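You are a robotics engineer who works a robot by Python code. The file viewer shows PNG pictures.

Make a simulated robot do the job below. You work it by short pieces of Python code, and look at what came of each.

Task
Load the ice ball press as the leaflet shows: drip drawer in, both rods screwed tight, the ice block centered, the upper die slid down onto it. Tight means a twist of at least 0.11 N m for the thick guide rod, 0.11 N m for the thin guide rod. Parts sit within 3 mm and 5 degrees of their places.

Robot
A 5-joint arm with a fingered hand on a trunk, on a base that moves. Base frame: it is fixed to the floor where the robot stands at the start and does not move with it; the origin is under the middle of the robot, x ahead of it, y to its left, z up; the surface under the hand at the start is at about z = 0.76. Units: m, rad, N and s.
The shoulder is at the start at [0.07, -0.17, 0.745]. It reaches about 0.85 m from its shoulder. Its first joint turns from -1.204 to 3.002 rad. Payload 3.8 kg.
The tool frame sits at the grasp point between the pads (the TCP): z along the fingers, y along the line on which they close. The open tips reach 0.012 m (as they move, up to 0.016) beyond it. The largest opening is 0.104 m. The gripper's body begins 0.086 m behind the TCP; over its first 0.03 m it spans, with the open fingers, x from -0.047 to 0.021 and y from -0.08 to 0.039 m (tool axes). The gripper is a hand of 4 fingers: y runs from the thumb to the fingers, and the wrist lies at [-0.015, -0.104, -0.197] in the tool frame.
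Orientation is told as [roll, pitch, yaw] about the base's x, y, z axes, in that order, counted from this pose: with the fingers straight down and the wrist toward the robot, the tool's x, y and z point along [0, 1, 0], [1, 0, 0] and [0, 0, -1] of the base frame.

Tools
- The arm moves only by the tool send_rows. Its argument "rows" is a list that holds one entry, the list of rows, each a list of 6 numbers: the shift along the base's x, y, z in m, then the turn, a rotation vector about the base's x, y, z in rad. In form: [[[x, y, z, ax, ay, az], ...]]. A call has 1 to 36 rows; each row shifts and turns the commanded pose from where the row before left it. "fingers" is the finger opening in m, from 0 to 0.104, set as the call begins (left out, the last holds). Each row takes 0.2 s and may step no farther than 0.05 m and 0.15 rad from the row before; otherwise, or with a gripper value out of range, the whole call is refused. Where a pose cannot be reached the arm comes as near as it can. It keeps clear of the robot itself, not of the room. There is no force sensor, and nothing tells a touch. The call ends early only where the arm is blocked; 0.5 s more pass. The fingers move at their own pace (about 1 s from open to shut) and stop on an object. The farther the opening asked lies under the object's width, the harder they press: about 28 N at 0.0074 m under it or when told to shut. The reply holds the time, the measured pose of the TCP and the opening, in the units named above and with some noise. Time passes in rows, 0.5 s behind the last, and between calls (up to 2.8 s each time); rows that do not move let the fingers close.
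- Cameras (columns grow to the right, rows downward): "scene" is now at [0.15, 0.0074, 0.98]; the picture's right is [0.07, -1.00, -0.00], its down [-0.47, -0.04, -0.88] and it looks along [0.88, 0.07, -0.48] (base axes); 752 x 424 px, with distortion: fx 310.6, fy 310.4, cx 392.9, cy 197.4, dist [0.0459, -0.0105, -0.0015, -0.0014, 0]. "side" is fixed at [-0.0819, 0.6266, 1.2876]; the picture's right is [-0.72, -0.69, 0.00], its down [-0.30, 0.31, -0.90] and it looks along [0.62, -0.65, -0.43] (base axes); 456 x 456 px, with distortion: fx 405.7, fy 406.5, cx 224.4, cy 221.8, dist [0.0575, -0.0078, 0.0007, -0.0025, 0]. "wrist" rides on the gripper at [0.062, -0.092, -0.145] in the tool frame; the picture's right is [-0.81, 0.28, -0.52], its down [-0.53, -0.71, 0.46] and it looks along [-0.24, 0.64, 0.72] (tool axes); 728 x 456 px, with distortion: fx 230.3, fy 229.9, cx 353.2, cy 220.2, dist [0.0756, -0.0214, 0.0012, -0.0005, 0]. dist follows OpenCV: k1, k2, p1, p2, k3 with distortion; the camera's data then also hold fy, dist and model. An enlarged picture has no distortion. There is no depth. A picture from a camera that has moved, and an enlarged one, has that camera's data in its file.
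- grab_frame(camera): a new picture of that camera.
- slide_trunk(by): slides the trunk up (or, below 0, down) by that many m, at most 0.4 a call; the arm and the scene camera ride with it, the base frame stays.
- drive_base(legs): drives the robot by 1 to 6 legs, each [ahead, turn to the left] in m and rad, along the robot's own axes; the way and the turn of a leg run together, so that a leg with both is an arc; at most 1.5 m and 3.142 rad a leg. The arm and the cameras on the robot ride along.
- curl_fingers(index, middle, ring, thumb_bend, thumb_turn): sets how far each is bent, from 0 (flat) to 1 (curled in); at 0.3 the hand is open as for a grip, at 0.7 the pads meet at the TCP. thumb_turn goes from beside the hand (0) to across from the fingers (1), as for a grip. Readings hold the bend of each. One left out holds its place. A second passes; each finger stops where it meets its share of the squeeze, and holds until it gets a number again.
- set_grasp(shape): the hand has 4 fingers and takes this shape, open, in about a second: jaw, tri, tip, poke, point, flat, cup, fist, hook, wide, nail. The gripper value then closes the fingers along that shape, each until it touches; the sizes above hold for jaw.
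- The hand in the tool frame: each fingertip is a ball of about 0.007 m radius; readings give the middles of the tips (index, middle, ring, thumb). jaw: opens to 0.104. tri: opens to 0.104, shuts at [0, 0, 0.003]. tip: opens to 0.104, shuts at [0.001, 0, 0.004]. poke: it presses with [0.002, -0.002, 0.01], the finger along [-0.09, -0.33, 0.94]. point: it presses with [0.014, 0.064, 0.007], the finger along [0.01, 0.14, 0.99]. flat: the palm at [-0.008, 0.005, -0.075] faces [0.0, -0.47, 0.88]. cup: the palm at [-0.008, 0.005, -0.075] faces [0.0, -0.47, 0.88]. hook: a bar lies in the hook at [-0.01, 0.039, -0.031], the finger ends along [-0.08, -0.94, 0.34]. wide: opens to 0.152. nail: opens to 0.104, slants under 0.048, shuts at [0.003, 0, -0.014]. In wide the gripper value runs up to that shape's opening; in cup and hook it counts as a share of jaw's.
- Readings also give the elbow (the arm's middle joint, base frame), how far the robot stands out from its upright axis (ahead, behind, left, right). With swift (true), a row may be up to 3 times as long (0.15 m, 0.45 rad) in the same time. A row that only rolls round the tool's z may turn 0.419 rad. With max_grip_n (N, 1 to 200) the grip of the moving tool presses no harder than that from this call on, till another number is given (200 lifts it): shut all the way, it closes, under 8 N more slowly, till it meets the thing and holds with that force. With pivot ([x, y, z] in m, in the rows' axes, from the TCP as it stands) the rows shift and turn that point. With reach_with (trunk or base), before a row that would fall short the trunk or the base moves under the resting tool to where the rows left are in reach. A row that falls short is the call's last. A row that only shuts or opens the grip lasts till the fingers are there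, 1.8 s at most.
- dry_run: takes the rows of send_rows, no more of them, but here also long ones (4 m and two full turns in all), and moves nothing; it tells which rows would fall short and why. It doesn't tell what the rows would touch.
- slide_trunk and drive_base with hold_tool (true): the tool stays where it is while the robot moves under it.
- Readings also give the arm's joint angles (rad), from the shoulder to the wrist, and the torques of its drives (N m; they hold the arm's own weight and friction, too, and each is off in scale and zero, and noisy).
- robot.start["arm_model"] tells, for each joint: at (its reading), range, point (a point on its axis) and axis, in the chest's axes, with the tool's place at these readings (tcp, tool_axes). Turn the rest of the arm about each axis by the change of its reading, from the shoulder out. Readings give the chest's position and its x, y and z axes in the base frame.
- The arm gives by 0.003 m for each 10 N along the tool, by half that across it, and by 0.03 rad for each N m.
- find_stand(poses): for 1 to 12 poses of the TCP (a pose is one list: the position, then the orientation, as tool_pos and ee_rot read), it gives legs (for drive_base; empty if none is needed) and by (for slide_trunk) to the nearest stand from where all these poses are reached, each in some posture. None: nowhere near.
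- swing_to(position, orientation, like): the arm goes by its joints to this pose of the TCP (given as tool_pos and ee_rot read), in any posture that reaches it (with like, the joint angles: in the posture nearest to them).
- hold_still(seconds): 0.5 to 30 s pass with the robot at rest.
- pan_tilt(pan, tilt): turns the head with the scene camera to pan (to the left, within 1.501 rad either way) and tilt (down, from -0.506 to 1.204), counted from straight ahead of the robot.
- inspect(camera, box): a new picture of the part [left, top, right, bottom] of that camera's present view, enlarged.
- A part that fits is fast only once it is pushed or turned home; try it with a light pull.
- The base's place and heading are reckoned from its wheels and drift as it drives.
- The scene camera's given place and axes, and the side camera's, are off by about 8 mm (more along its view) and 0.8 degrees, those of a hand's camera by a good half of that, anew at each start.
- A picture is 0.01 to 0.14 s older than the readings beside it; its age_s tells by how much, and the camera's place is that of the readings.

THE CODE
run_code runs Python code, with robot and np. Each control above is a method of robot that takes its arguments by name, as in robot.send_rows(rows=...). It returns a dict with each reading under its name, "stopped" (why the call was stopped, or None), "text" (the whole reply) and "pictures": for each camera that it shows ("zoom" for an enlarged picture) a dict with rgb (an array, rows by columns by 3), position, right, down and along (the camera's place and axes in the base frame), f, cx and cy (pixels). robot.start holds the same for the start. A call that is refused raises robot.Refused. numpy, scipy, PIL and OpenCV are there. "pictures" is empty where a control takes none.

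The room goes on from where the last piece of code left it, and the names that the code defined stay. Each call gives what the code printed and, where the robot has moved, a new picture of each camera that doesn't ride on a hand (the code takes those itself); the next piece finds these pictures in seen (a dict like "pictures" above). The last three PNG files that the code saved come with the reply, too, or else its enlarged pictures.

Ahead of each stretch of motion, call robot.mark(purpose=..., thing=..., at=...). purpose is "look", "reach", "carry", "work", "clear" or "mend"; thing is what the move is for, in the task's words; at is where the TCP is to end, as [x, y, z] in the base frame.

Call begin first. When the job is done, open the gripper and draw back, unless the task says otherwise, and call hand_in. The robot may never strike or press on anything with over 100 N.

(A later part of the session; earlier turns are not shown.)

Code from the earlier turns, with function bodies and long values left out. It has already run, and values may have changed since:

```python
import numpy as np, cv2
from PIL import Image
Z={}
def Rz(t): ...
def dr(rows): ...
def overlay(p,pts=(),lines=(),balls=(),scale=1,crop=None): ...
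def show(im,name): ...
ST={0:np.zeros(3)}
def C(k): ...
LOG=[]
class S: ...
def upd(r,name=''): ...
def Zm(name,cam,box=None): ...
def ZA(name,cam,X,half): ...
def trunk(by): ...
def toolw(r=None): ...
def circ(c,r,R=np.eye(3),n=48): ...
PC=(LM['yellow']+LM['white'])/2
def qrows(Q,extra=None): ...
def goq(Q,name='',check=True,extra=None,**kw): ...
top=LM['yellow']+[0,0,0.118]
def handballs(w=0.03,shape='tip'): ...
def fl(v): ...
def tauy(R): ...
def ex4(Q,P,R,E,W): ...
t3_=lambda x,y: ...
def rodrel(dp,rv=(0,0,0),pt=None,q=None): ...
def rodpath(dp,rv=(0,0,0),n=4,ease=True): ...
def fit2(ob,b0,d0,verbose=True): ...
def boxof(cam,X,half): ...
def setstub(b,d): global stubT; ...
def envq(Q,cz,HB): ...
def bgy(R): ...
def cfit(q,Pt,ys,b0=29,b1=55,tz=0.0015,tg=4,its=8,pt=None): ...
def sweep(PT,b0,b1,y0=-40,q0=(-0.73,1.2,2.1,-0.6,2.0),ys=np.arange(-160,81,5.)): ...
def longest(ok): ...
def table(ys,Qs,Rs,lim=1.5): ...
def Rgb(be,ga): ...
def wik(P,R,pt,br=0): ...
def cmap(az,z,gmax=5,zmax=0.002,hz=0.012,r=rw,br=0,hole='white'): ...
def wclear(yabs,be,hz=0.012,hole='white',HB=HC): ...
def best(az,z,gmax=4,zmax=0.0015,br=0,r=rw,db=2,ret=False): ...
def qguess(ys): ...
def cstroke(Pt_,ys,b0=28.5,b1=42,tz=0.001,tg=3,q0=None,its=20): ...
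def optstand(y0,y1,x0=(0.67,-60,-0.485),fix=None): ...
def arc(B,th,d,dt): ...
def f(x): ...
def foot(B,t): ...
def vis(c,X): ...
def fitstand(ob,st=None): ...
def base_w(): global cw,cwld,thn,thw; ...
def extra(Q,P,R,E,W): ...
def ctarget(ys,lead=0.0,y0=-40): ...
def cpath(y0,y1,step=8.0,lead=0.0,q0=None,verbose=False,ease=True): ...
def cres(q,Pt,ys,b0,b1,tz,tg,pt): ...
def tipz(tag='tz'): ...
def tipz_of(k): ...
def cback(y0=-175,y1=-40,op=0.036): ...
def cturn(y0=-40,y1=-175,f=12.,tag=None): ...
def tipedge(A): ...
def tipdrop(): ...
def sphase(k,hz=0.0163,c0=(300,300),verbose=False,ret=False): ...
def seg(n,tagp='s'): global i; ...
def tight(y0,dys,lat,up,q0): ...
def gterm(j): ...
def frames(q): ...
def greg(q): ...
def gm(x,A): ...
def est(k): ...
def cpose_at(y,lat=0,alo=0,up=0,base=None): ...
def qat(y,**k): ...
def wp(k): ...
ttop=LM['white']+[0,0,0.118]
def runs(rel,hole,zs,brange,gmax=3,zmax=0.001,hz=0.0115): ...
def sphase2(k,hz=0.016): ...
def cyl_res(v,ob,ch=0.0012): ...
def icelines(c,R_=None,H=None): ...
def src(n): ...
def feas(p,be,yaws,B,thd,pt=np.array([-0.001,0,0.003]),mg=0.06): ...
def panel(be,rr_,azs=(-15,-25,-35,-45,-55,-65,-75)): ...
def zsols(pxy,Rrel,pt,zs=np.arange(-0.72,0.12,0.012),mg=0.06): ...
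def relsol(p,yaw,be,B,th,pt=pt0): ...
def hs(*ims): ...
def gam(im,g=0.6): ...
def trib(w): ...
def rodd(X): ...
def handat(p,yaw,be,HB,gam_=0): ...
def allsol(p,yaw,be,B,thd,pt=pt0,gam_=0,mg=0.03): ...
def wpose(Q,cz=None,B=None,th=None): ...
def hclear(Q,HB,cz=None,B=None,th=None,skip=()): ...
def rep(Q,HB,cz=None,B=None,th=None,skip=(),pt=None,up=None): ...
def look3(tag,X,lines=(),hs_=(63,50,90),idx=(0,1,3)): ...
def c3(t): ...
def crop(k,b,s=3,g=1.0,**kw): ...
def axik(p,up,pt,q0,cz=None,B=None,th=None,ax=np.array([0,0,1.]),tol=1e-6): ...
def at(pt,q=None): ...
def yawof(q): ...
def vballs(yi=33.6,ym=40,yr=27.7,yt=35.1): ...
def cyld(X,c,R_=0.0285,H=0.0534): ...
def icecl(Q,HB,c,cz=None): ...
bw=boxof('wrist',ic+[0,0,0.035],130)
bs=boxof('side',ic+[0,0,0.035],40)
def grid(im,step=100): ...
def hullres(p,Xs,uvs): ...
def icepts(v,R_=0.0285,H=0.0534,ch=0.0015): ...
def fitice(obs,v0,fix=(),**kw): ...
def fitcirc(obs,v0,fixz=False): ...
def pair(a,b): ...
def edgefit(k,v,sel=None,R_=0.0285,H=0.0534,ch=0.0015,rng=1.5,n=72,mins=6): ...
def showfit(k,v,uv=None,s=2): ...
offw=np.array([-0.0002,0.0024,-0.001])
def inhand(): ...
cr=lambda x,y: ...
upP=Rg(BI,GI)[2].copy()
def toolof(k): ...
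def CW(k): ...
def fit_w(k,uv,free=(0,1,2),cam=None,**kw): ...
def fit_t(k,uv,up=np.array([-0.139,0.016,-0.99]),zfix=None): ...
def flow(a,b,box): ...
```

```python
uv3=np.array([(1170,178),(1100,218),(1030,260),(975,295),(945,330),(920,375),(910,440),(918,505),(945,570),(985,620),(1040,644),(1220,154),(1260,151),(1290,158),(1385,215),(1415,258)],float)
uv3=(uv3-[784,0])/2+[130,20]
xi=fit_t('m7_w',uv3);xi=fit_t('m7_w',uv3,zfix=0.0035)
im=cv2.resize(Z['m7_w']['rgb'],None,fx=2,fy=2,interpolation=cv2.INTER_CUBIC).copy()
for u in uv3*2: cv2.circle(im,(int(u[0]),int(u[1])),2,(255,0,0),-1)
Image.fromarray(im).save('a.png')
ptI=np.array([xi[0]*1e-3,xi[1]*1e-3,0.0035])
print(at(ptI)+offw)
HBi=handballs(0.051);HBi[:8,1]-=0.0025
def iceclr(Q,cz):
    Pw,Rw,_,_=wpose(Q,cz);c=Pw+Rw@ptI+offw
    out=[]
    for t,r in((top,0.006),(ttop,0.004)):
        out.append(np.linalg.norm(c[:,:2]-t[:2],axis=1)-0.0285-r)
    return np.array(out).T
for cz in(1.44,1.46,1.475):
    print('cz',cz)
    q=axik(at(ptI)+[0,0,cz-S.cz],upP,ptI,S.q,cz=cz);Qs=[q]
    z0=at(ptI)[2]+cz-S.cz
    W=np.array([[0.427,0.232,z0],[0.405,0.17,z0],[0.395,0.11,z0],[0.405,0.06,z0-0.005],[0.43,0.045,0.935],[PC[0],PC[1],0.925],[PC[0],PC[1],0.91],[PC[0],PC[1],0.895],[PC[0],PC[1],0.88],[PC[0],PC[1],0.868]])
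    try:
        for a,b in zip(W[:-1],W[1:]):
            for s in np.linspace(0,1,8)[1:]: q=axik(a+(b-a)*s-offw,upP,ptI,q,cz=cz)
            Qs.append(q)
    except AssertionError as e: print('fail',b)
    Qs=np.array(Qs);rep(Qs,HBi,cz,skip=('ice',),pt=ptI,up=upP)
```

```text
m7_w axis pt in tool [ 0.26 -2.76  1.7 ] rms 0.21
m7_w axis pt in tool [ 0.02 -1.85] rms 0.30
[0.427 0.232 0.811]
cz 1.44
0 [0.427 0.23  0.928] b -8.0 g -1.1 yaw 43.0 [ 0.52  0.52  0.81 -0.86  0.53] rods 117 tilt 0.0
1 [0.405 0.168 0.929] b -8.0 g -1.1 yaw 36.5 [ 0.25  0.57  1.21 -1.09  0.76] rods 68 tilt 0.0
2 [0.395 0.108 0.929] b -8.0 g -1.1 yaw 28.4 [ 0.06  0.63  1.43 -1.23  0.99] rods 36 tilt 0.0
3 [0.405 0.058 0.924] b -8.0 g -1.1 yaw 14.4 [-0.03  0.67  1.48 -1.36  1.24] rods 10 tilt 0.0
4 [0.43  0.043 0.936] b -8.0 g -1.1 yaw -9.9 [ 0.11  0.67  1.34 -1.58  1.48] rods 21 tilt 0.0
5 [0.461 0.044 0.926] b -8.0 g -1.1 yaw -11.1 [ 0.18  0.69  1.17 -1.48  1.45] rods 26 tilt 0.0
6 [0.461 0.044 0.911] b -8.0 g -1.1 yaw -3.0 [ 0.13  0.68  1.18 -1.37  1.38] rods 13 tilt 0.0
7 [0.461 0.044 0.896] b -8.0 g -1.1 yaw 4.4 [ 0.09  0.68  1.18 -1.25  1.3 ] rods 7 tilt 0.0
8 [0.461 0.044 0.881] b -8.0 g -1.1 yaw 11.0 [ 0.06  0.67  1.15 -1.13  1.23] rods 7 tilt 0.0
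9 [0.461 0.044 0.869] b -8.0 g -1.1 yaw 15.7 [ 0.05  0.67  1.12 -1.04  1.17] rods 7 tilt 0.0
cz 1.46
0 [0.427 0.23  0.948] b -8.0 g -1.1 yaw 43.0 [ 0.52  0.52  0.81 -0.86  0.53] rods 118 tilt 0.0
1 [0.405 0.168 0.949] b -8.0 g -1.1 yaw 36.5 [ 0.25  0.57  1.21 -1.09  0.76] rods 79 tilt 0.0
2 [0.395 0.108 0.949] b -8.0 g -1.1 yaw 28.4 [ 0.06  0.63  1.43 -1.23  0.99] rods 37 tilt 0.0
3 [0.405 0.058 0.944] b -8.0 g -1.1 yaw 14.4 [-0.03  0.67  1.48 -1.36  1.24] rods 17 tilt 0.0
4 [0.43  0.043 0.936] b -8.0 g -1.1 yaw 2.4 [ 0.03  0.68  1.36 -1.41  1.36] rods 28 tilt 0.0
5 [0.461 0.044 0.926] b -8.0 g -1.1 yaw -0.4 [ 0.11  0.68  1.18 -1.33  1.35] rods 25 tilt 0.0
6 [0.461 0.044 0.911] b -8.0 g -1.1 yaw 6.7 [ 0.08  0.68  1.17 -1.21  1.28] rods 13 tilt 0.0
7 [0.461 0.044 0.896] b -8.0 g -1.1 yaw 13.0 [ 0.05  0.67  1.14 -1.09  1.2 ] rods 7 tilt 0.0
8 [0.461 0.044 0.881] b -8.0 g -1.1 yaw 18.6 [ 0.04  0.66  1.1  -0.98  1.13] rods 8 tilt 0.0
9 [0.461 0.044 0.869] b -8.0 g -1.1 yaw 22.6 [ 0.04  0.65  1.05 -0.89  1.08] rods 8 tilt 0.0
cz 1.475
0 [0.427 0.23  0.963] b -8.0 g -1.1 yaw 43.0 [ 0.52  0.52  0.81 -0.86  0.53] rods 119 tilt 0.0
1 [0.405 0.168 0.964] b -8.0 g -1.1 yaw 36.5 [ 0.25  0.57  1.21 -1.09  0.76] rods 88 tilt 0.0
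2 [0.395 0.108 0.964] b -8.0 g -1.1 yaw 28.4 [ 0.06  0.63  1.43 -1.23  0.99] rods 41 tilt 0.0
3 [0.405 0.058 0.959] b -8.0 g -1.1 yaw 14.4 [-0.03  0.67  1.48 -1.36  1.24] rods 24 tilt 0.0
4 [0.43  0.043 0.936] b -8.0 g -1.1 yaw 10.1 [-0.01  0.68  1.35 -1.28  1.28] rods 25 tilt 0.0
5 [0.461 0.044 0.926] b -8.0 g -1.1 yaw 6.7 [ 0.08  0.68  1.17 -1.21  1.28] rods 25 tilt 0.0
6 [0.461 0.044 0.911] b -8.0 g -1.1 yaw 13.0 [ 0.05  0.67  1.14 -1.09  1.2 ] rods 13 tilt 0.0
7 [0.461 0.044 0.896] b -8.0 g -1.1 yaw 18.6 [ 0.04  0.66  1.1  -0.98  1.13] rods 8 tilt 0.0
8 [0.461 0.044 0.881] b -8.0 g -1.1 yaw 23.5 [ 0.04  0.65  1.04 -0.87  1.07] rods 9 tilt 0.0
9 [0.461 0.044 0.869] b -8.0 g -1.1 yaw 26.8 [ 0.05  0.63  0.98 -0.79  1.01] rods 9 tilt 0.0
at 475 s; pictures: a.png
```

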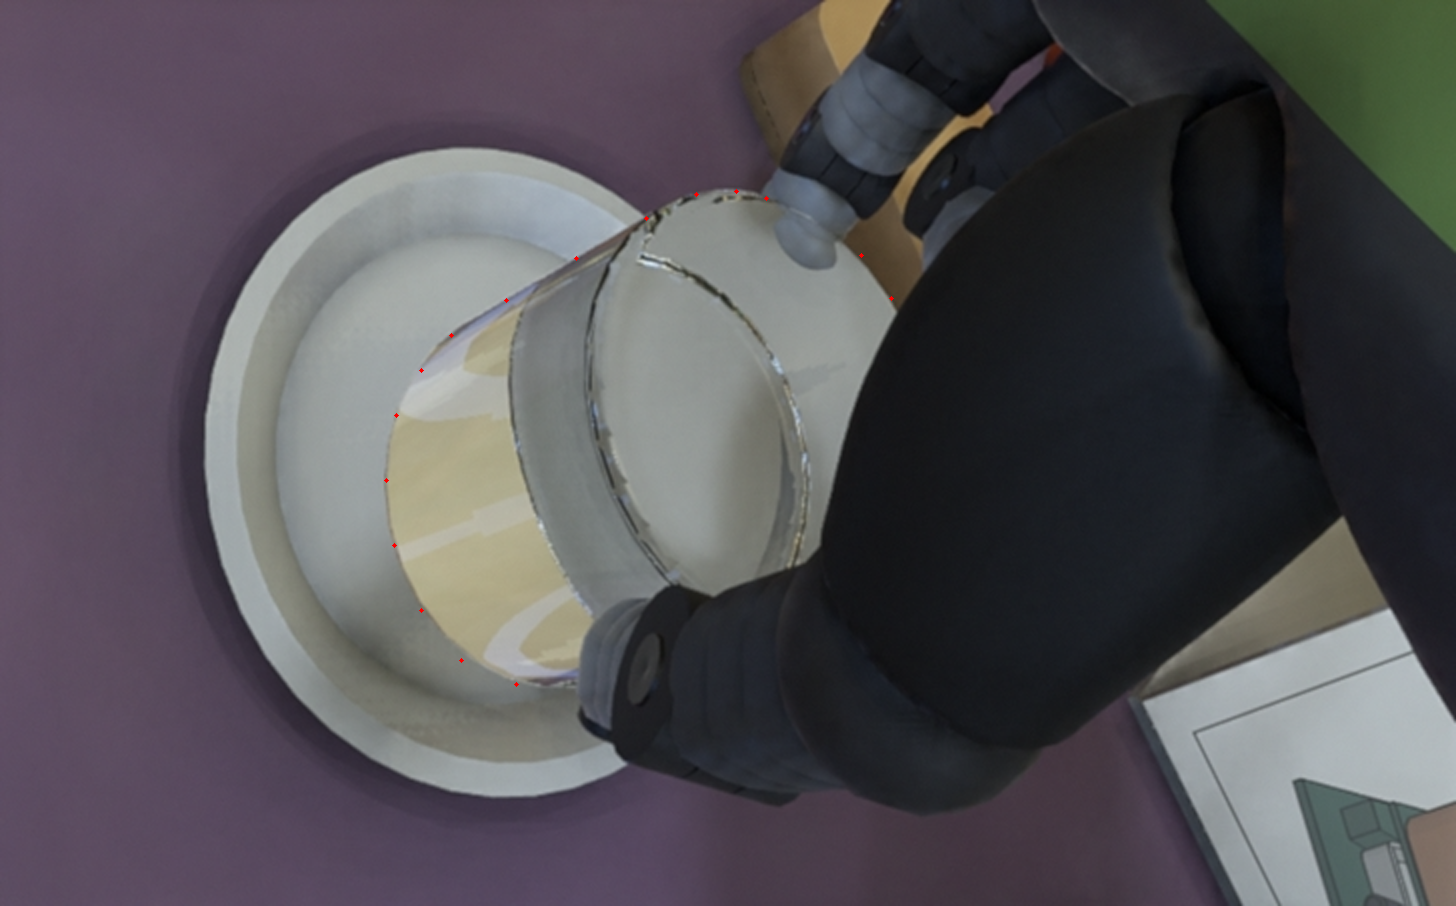

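```python
ptI=np.array([0.0001,-0.0024,0.0035])
trunk(1.47-S.cz)
Zm('m8_w','wrist',bw)
show(hs(crop('m7_w',(130,20,520,440),2),crop('m8_w',(130,20,520,440),2)),'a.png')
print(S.r['opening'],S.r['fingertips'],S.r['bend'])
```

```text
t 476.9 tcp [0.418 0.239 0.96 ] rpy [-8.1 -1.  44.4] open 0.0456 | cz 1.4700 (1.4674) th 85.97 | meas-cmd [ 0.9  2.5 -2.6] [-0.1  -0.01  0.23] dq [ 0.01  -0.    -0.008 -0.001 -0.011] tau [12.31  8.98  4.19  0.48  0.1 ]
0.0456 [[0.0, 0.0298, 0.0038], [-0.0086, -0.0022, -0.0588], [-0.0243, -0.0042, -0.0651], [0.0, -0.0351, 0.0027]] [0.52, 1.0, 1.0, 0.55, 1.0]
at 477 s; pictures: scene, side, a.png
```

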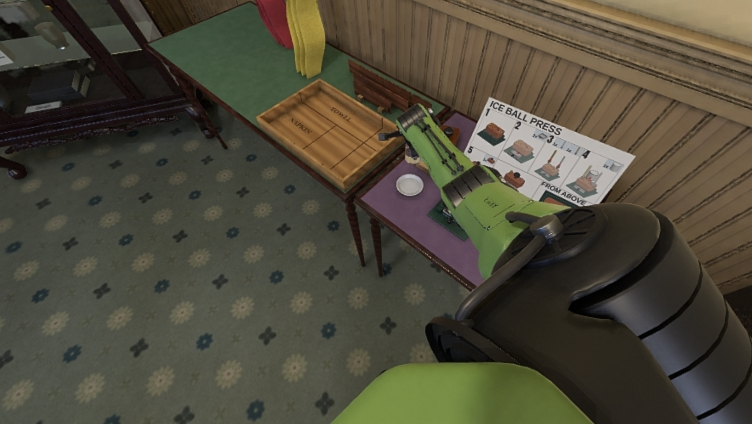

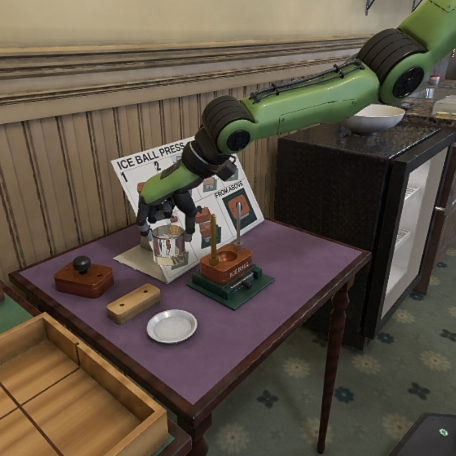

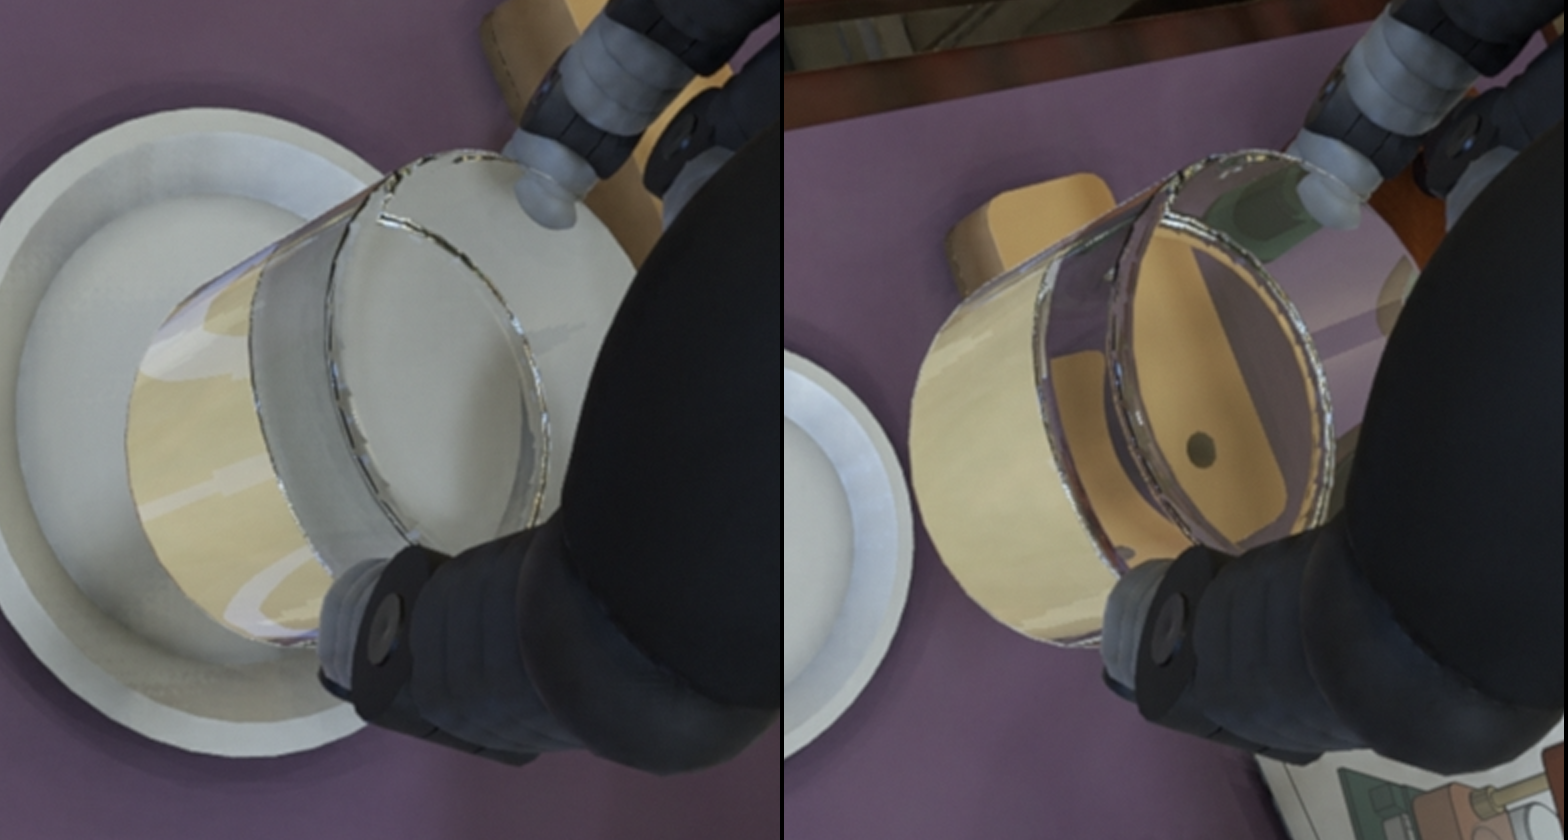

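```python
from scipy.interpolate import CubicSpline
def spl(W,n=40):
    W=np.array(W);s=np.r_[0,np.cumsum(np.linalg.norm(np.diff(W,axis=0),axis=1))];return CubicSpline(s,W,bc_type='natural')(np.linspace(0,s[-1],n))
def follow(Pts,up,pt,q,**kw):
    Qs=[q]
    for p in Pts[1:]: q=axik(p,up,pt,q,**kw);Qs.append(q)
    return np.array(Qs)
def ease(Q,n):
    t=np.linspace(0,1,len(Q));s=np.linspace(0,1,n+1);a=0.22
    v=np.minimum(1,np.minimum((s[:-1]+0.5/n)/a,(1-s[:-1]-0.5/n)/a));u=np.r_[0,np.cumsum(v)]/v.sum()
    out=CubicSpline(t,Q)(u);out[0]=Q[0];return out
p0=at(ptI);print(p0)
W=[p0,np.array([0.408,0.165,0.957])-offw,np.array([0.399,0.10,0.953])-offw,np.array([0.405,0.060,0.945])-offw,np.array([0.428,0.0445,0.934])-offw]
Qc=ease(follow(spl(W),upP,ptI,S.q),15)
rep(Qc,HBi,skip=('ice',),pt=ptI,up=upP);print((iceclr(Qc,None)*1e3).round(0).T)
rows,_=qrows(Qc);print(dr(rows));print(np.linalg.norm(rows[:,:3],axis=1).round(4))
```

```text
[0.427 0.229 0.958]
0 [0.427 0.23  0.958] b -8.0 g -1.1 yaw 43.0 [ 0.52  0.52  0.81 -0.86  0.53] rods 118 tilt 0.0
1 [0.426 0.227 0.958] b -8.0 g -1.1 yaw 42.7 [ 0.51  0.52  0.83 -0.87  0.54] rods 117 tilt 0.0
2 [0.424 0.219 0.958] b -8.0 g -1.1 yaw 41.8 [ 0.47  0.53  0.89 -0.91  0.57] rods 111 tilt 0.0
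3 [0.42  0.206 0.958] b -8.0 g -1.1 yaw 40.3 [ 0.41  0.54  0.98 -0.96  0.62] rods 103 tilt 0.0
4 [0.415 0.189 0.958] b -8.0 g -1.1 yaw 38.5 [ 0.34  0.55  1.08 -1.01  0.68] rods 94 tilt 0.0
5 [0.41  0.172 0.958] b -8.0 g -1.1 yaw 36.6 [ 0.28  0.57  1.16 -1.06  0.74] rods 86 tilt 0.0
6 [0.407 0.156 0.958] b -8.0 g -1.1 yaw 34.6 [ 0.22  0.58  1.24 -1.11  0.8 ] rods 77 tilt 0.0
7 [0.404 0.139 0.957] b -8.0 g -1.1 yaw 32.5 [ 0.16  0.6   1.3  -1.14  0.87] rods 62 tilt 0.0
8 [0.401 0.121 0.956] b -8.0 g -1.1 yaw 30.2 [ 0.11  0.61  1.36 -1.18  0.93] rods 46 tilt 0.0
9 [0.4   0.104 0.955] b -8.0 g -1.1 yaw 27.5 [ 0.06  0.63  1.41 -1.22  1.  ] rods 31 tilt 0.0
10 [0.399 0.085 0.952] b -8.0 g -1.1 yaw 24.4 [ 0.01  0.65  1.46 -1.25  1.08] rods 20 tilt 0.0
11 [0.401 0.067 0.949] b -8.0 g -1.1 yaw 20.5 [-0.03  0.66  1.48 -1.28  1.15] rods 17 tilt 0.0
12 [0.409 0.054 0.944] b -8.0 g -1.1 yaw 15.8 [-0.04  0.67  1.45 -1.31  1.22] rods 17 tilt 0.0
13 [0.419 0.047 0.939] b -8.0 g -1.1 yaw 11.7 [-0.02  0.68  1.41 -1.31  1.27] rods 20 tilt 0.0
14 [0.426 0.043 0.936] b -8.0 g -1.1 yaw 9.2 [-0.01  0.68  1.37 -1.32  1.3 ] rods 25 tilt 0.0
15 [0.428 0.042 0.935] b -8.0 g -1.1 yaw 8.4 [-0.    0.68  1.36 -1.32  1.3 ] rods 26 tilt 0.0
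[[113. 110. 103.  92.  78.  65.  52.  42.  33.  27.  25.  26.  25.  21.  19.  19.]
 [198. 195. 188. 176. 161. 146. 131. 116. 102.  87.  72.  57.  42.  30.  23.  20.]]
every row is in reach
[0.003 0.008 0.013 0.018 0.018 0.017 0.017 0.017 0.018 0.019 0.018 0.017 0.013 0.009 0.003]
at 477 s; pictures: scene, side
```

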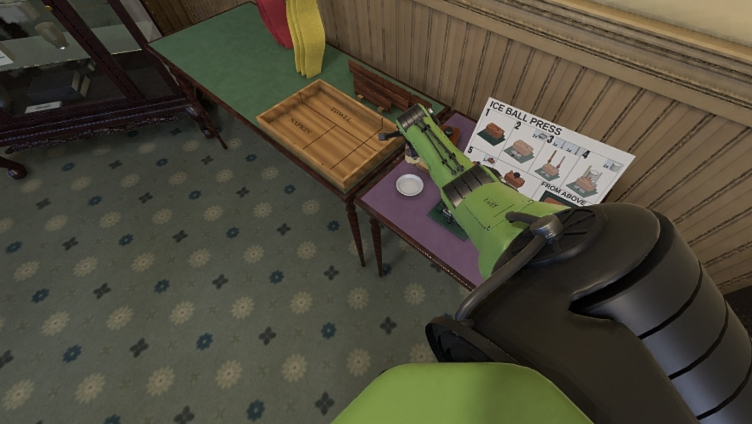

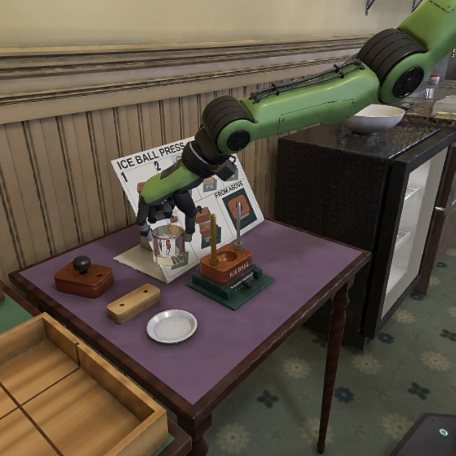

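```python
def tobase(p):
    v=ST[S.stand];return [float(x) for x in Rz(v[2]).T@(np.array(p)-[v[0],v[1],0])]
robot.mark(purpose='carry',thing='ice block',at=tobase([PC[0]+0.002,PC[1],0.8715]))
goq(Qc,'ice to gap')
def icenow():
    P,R=toolw();return P+R@ptI-[0,0,0.0425]
try: print(toolw())
except Exception as e: print(e)
c=at(ptI)+offw-[0,0,0.042];print(c)
look3('n0',c+[0.01,0,0.01],icelines(c),hs_=(70,55,110))
```

```text
t 480.3 tcp [0.424 0.051 0.939] rpy [-8.  -1.   9.5] open 0.0455 | cz 1.4700 (1.4674) th 85.97 | meas-cmd [ 0.   2.9 -0.3] [-0.03  0.06 -0.14] dq [ 0.008  0.    -0.    -0.009 -0.005] tau [ 6.15 11.39  2.96  0.09  0.06]
(array([0.43 , 0.046, 0.939]), array([[-0.14 ,  0.989,  0.038],
       [ 0.98 ,  0.144, -0.136],
       [-0.14 ,  0.018, -0.99 ]]))
[0.428 0.045 0.892]
at 480 s; pictures: scene, side, a.png, b.png, c.png
```

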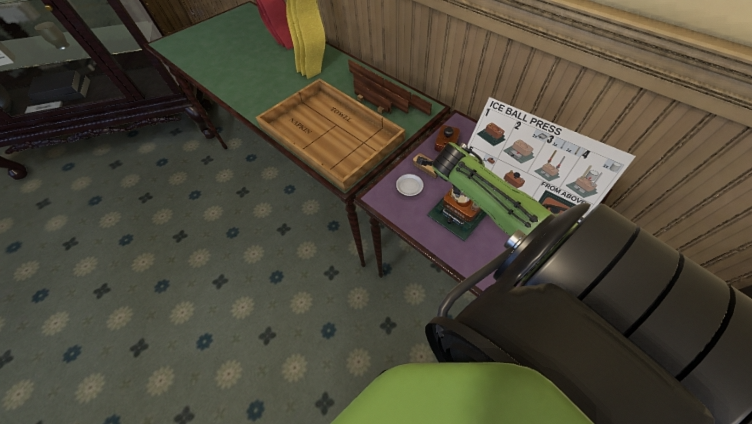

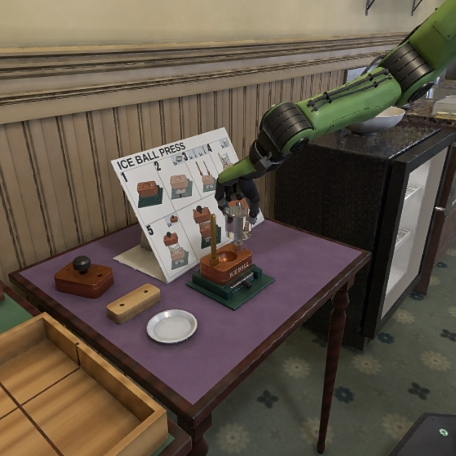

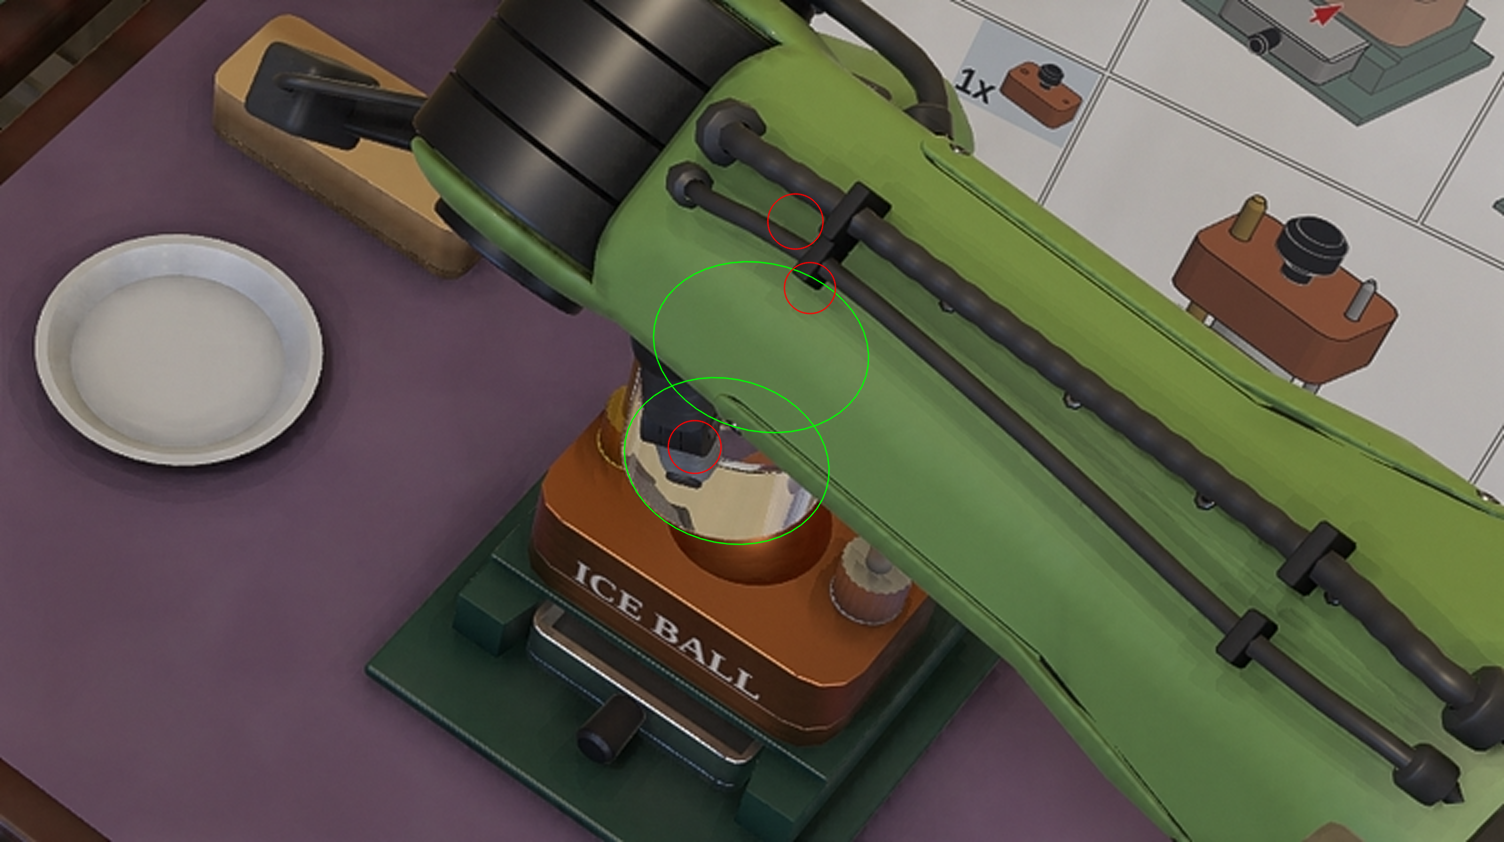

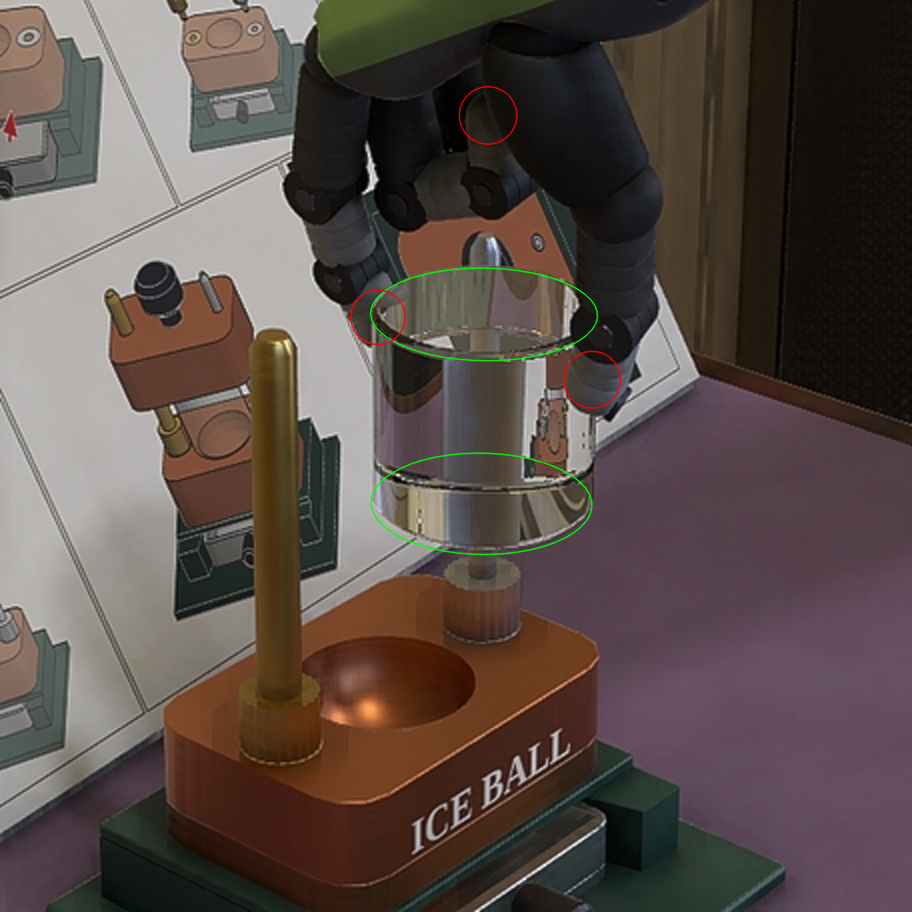

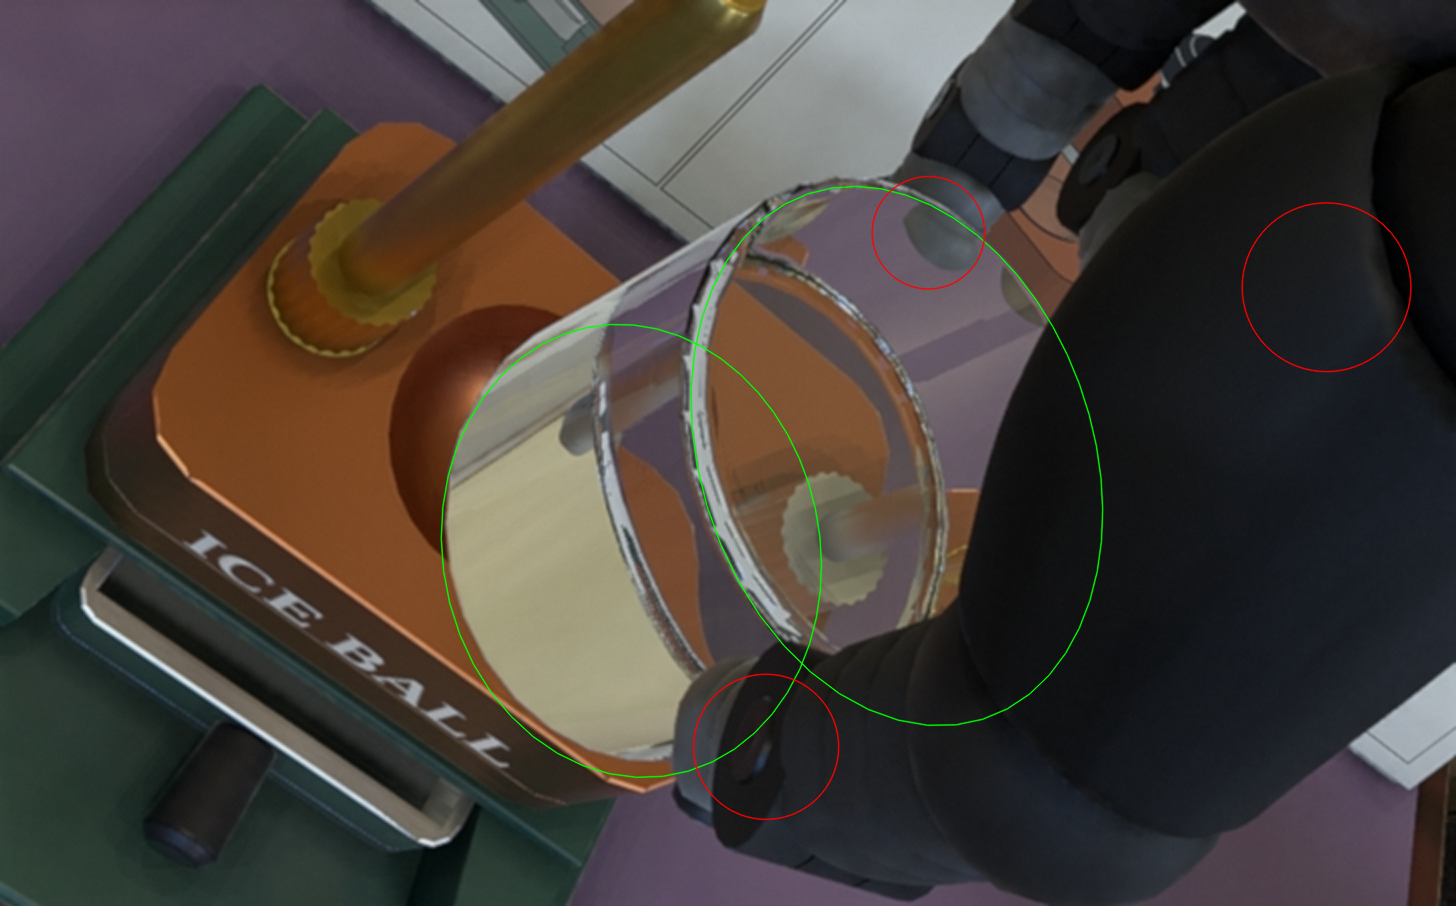

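```python
offw=np.array([0.0,0.0024,-0.0005])
p0=at(ptI)
W=[p0,np.array([0.448,0.0452,0.928])-offw,np.array([PC[0]-0.001,PC[1]-0.0004,0.915])-offw,np.array([PC[0],PC[1],0.897])-offw]
from scipy.interpolate import PchipInterpolator
def pch(W,n=40):
    W=np.array(W);s=np.r_[0,np.cumsum(np.linalg.norm(np.diff(W,axis=0),axis=1))];return PchipInterpolator(s,W)(np.linspace(0,s[-1],n))
Qc=ease(follow(pch(W),upP,ptI,S.q),8)
rep(Qc,HBi,skip=('ice',),pt=ptI,up=upP);print((iceclr(Qc,None)*1e3).round(0).T)
goq(Qc,'ice over die')
c=at(ptI)+offw-[0,0,0.042];print(c)
look3('n1',c+[0,0,0.015],icelines(c),hs_=(60,48,110))
```

```text
0 [0.428 0.042 0.935] b -8.0 g -1.1 yaw 8.4 [-0.    0.68  1.36 -1.32  1.3 ] rods 26 tilt 0.0
1 [0.431 0.042 0.935] b -8.0 g -1.1 yaw 7.6 [ 0.    0.68  1.34 -1.32  1.31] rods 28 tilt 0.0
2 [0.439 0.042 0.933] b -8.0 g -1.1 yaw 6.1 [ 0.03  0.68  1.3  -1.31  1.31] rods 31 tilt 0.0
3 [0.447 0.043 0.929] b -8.0 g -1.1 yaw 5.6 [ 0.05  0.68  1.25 -1.28  1.31] rods 30 tilt 0.0
4 [0.454 0.043 0.924] b -8.0 g -1.1 yaw 6.4 [ 0.06  0.68  1.21 -1.24  1.29] rods 23 tilt 0.0
5 [0.459 0.043 0.916] b -8.0 g -1.1 yaw 8.7 [ 0.07  0.68  1.17 -1.18  1.26] rods 17 tilt 0.0
6 [0.46  0.044 0.908] b -8.0 g -1.1 yaw 12.1 [ 0.06  0.67  1.15 -1.11  1.22] rods 11 tilt 0.0
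7 [0.46  0.044 0.9  ] b -8.0 g -1.1 yaw 15.2 [ 0.05  0.67  1.12 -1.05  1.18] rods 8 tilt 0.0
8 [0.46  0.044 0.897] b -8.0 g -1.1 yaw 16.2 [ 0.05  0.66  1.12 -1.03  1.16] rods 8 tilt 0.0
[[19. 17. 13. 10.  8.  8.  8.  8.  8.]
 [20. 18. 14. 11.  9.  9.  9.  9.  9.]]
t 482.2 tcp [0.457 0.053 0.901] rpy [-8.3 -1.  17.2] open 0.0455 | cz 1.4700 (1.4674) th 85.97 | meas-cmd [ 0.9  2.5 -1.4] [-0.31 -0.03 -0.17] dq [ 0.01   0.    -0.002 -0.012 -0.009] tau [ 5.34 11.46  2.95  0.29  0.17]
[0.46  0.046 0.855]
at 482 s; pictures: scene, side, a.png, b.png, c.png
```

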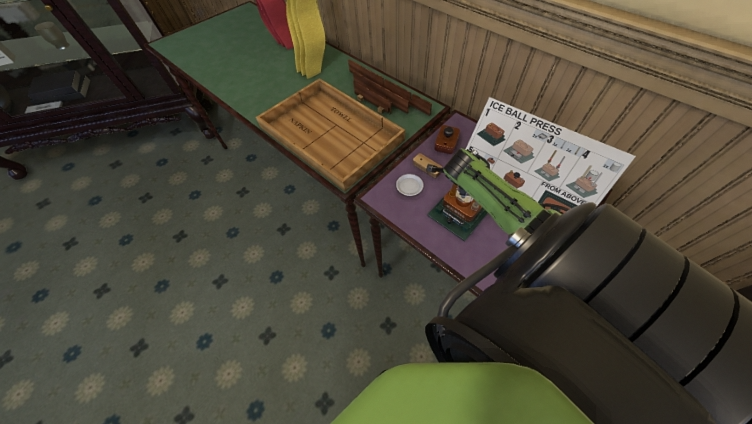

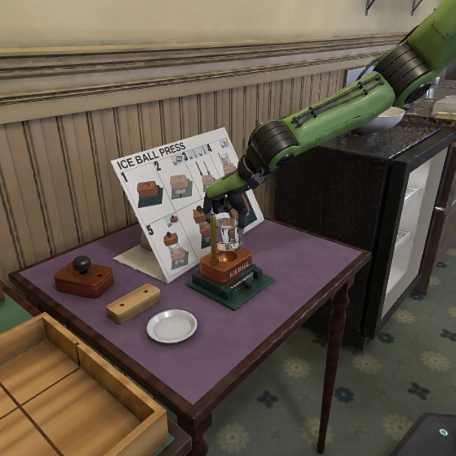

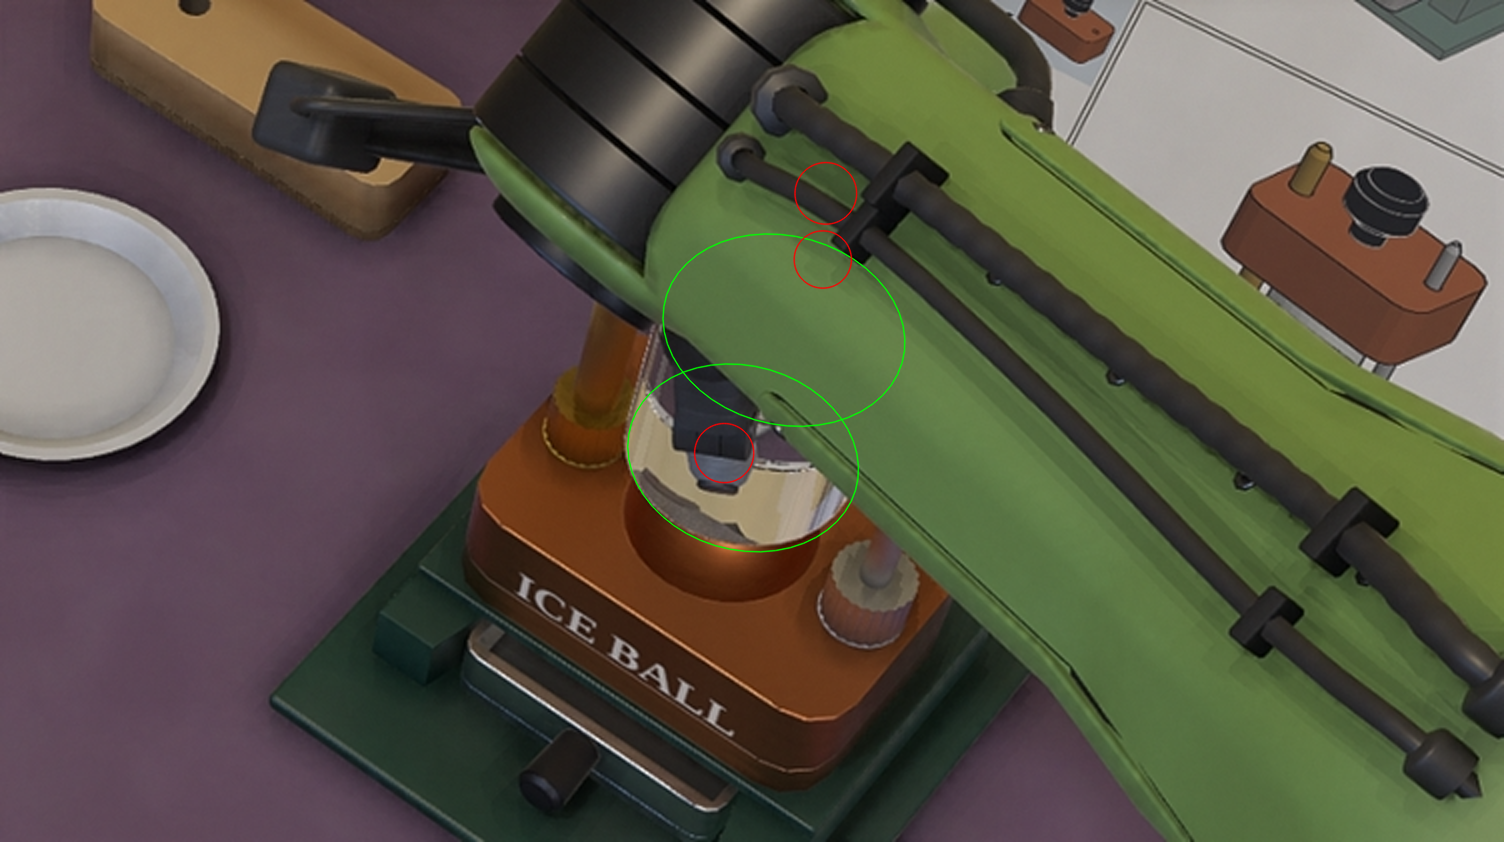

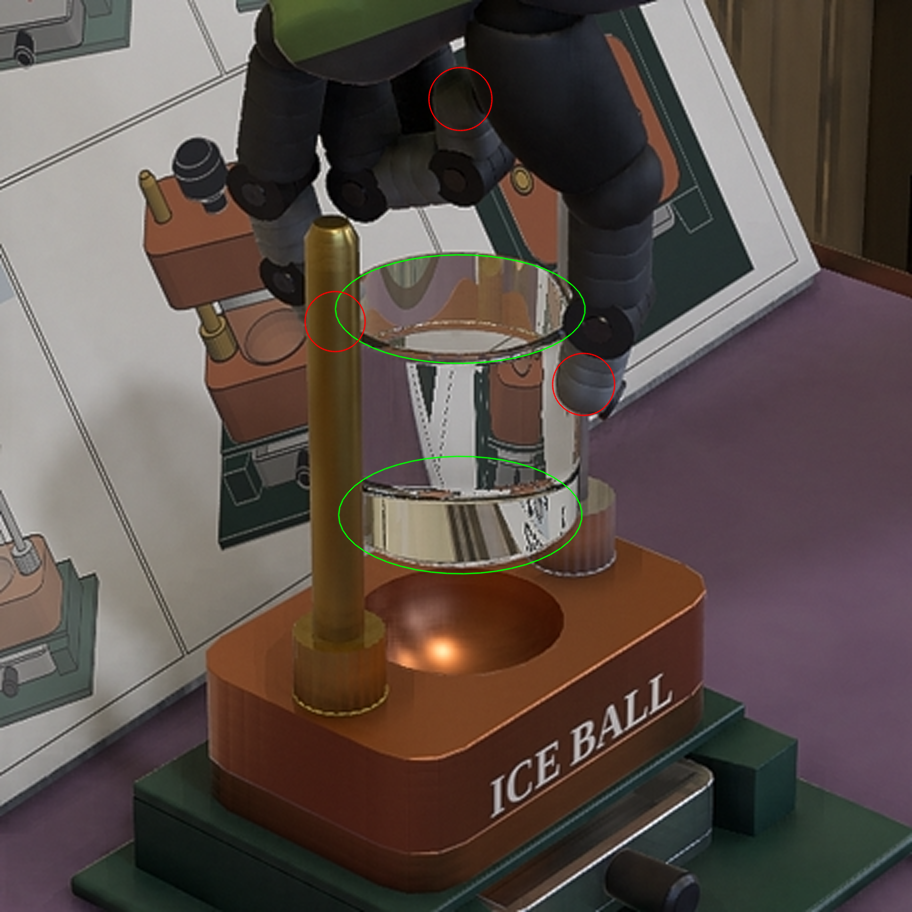

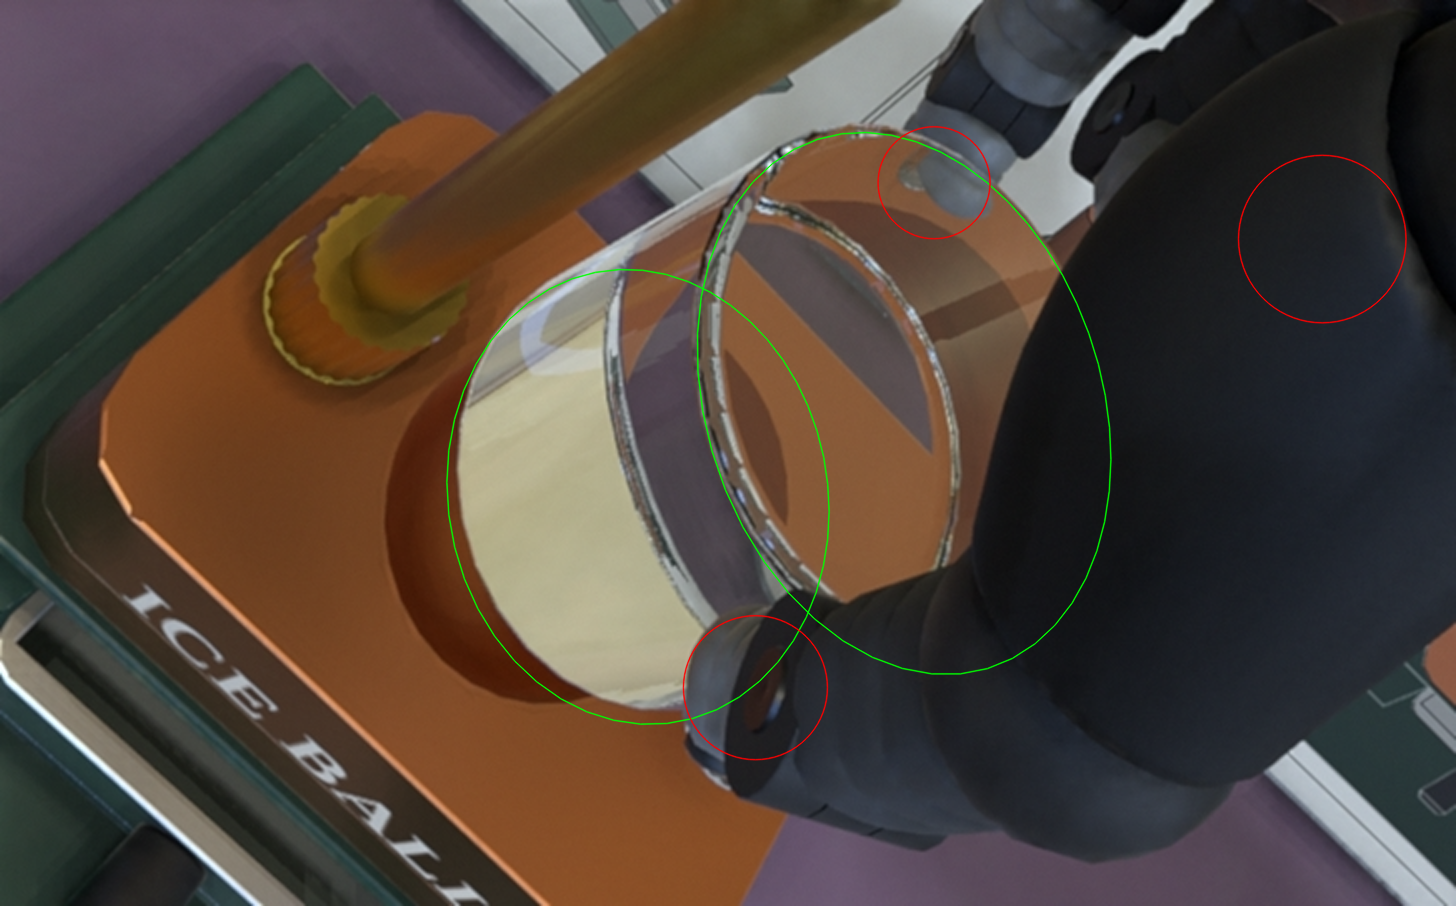

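```python
X=np.array([PC[0],PC[1],0.858])
ZA('n2_sd','side',X,31);ZA('n2_sc','scene',X-[0,0,0.012],36);ZA('n2_w','wrist',X+[0,0,0.004],90)
cav=[circ(np.array([PC[0],PC[1],0.8265]),0.0248)]
show(overlay(C('n2_sd'),scale=3),'a.png');show(overlay(C('n2_sc'),scale=2),'b.png');show(overlay(C('n2_w'),scale=2),'c.png')
```

```text
at 482 s; pictures: a.png, b.png, c.png
```

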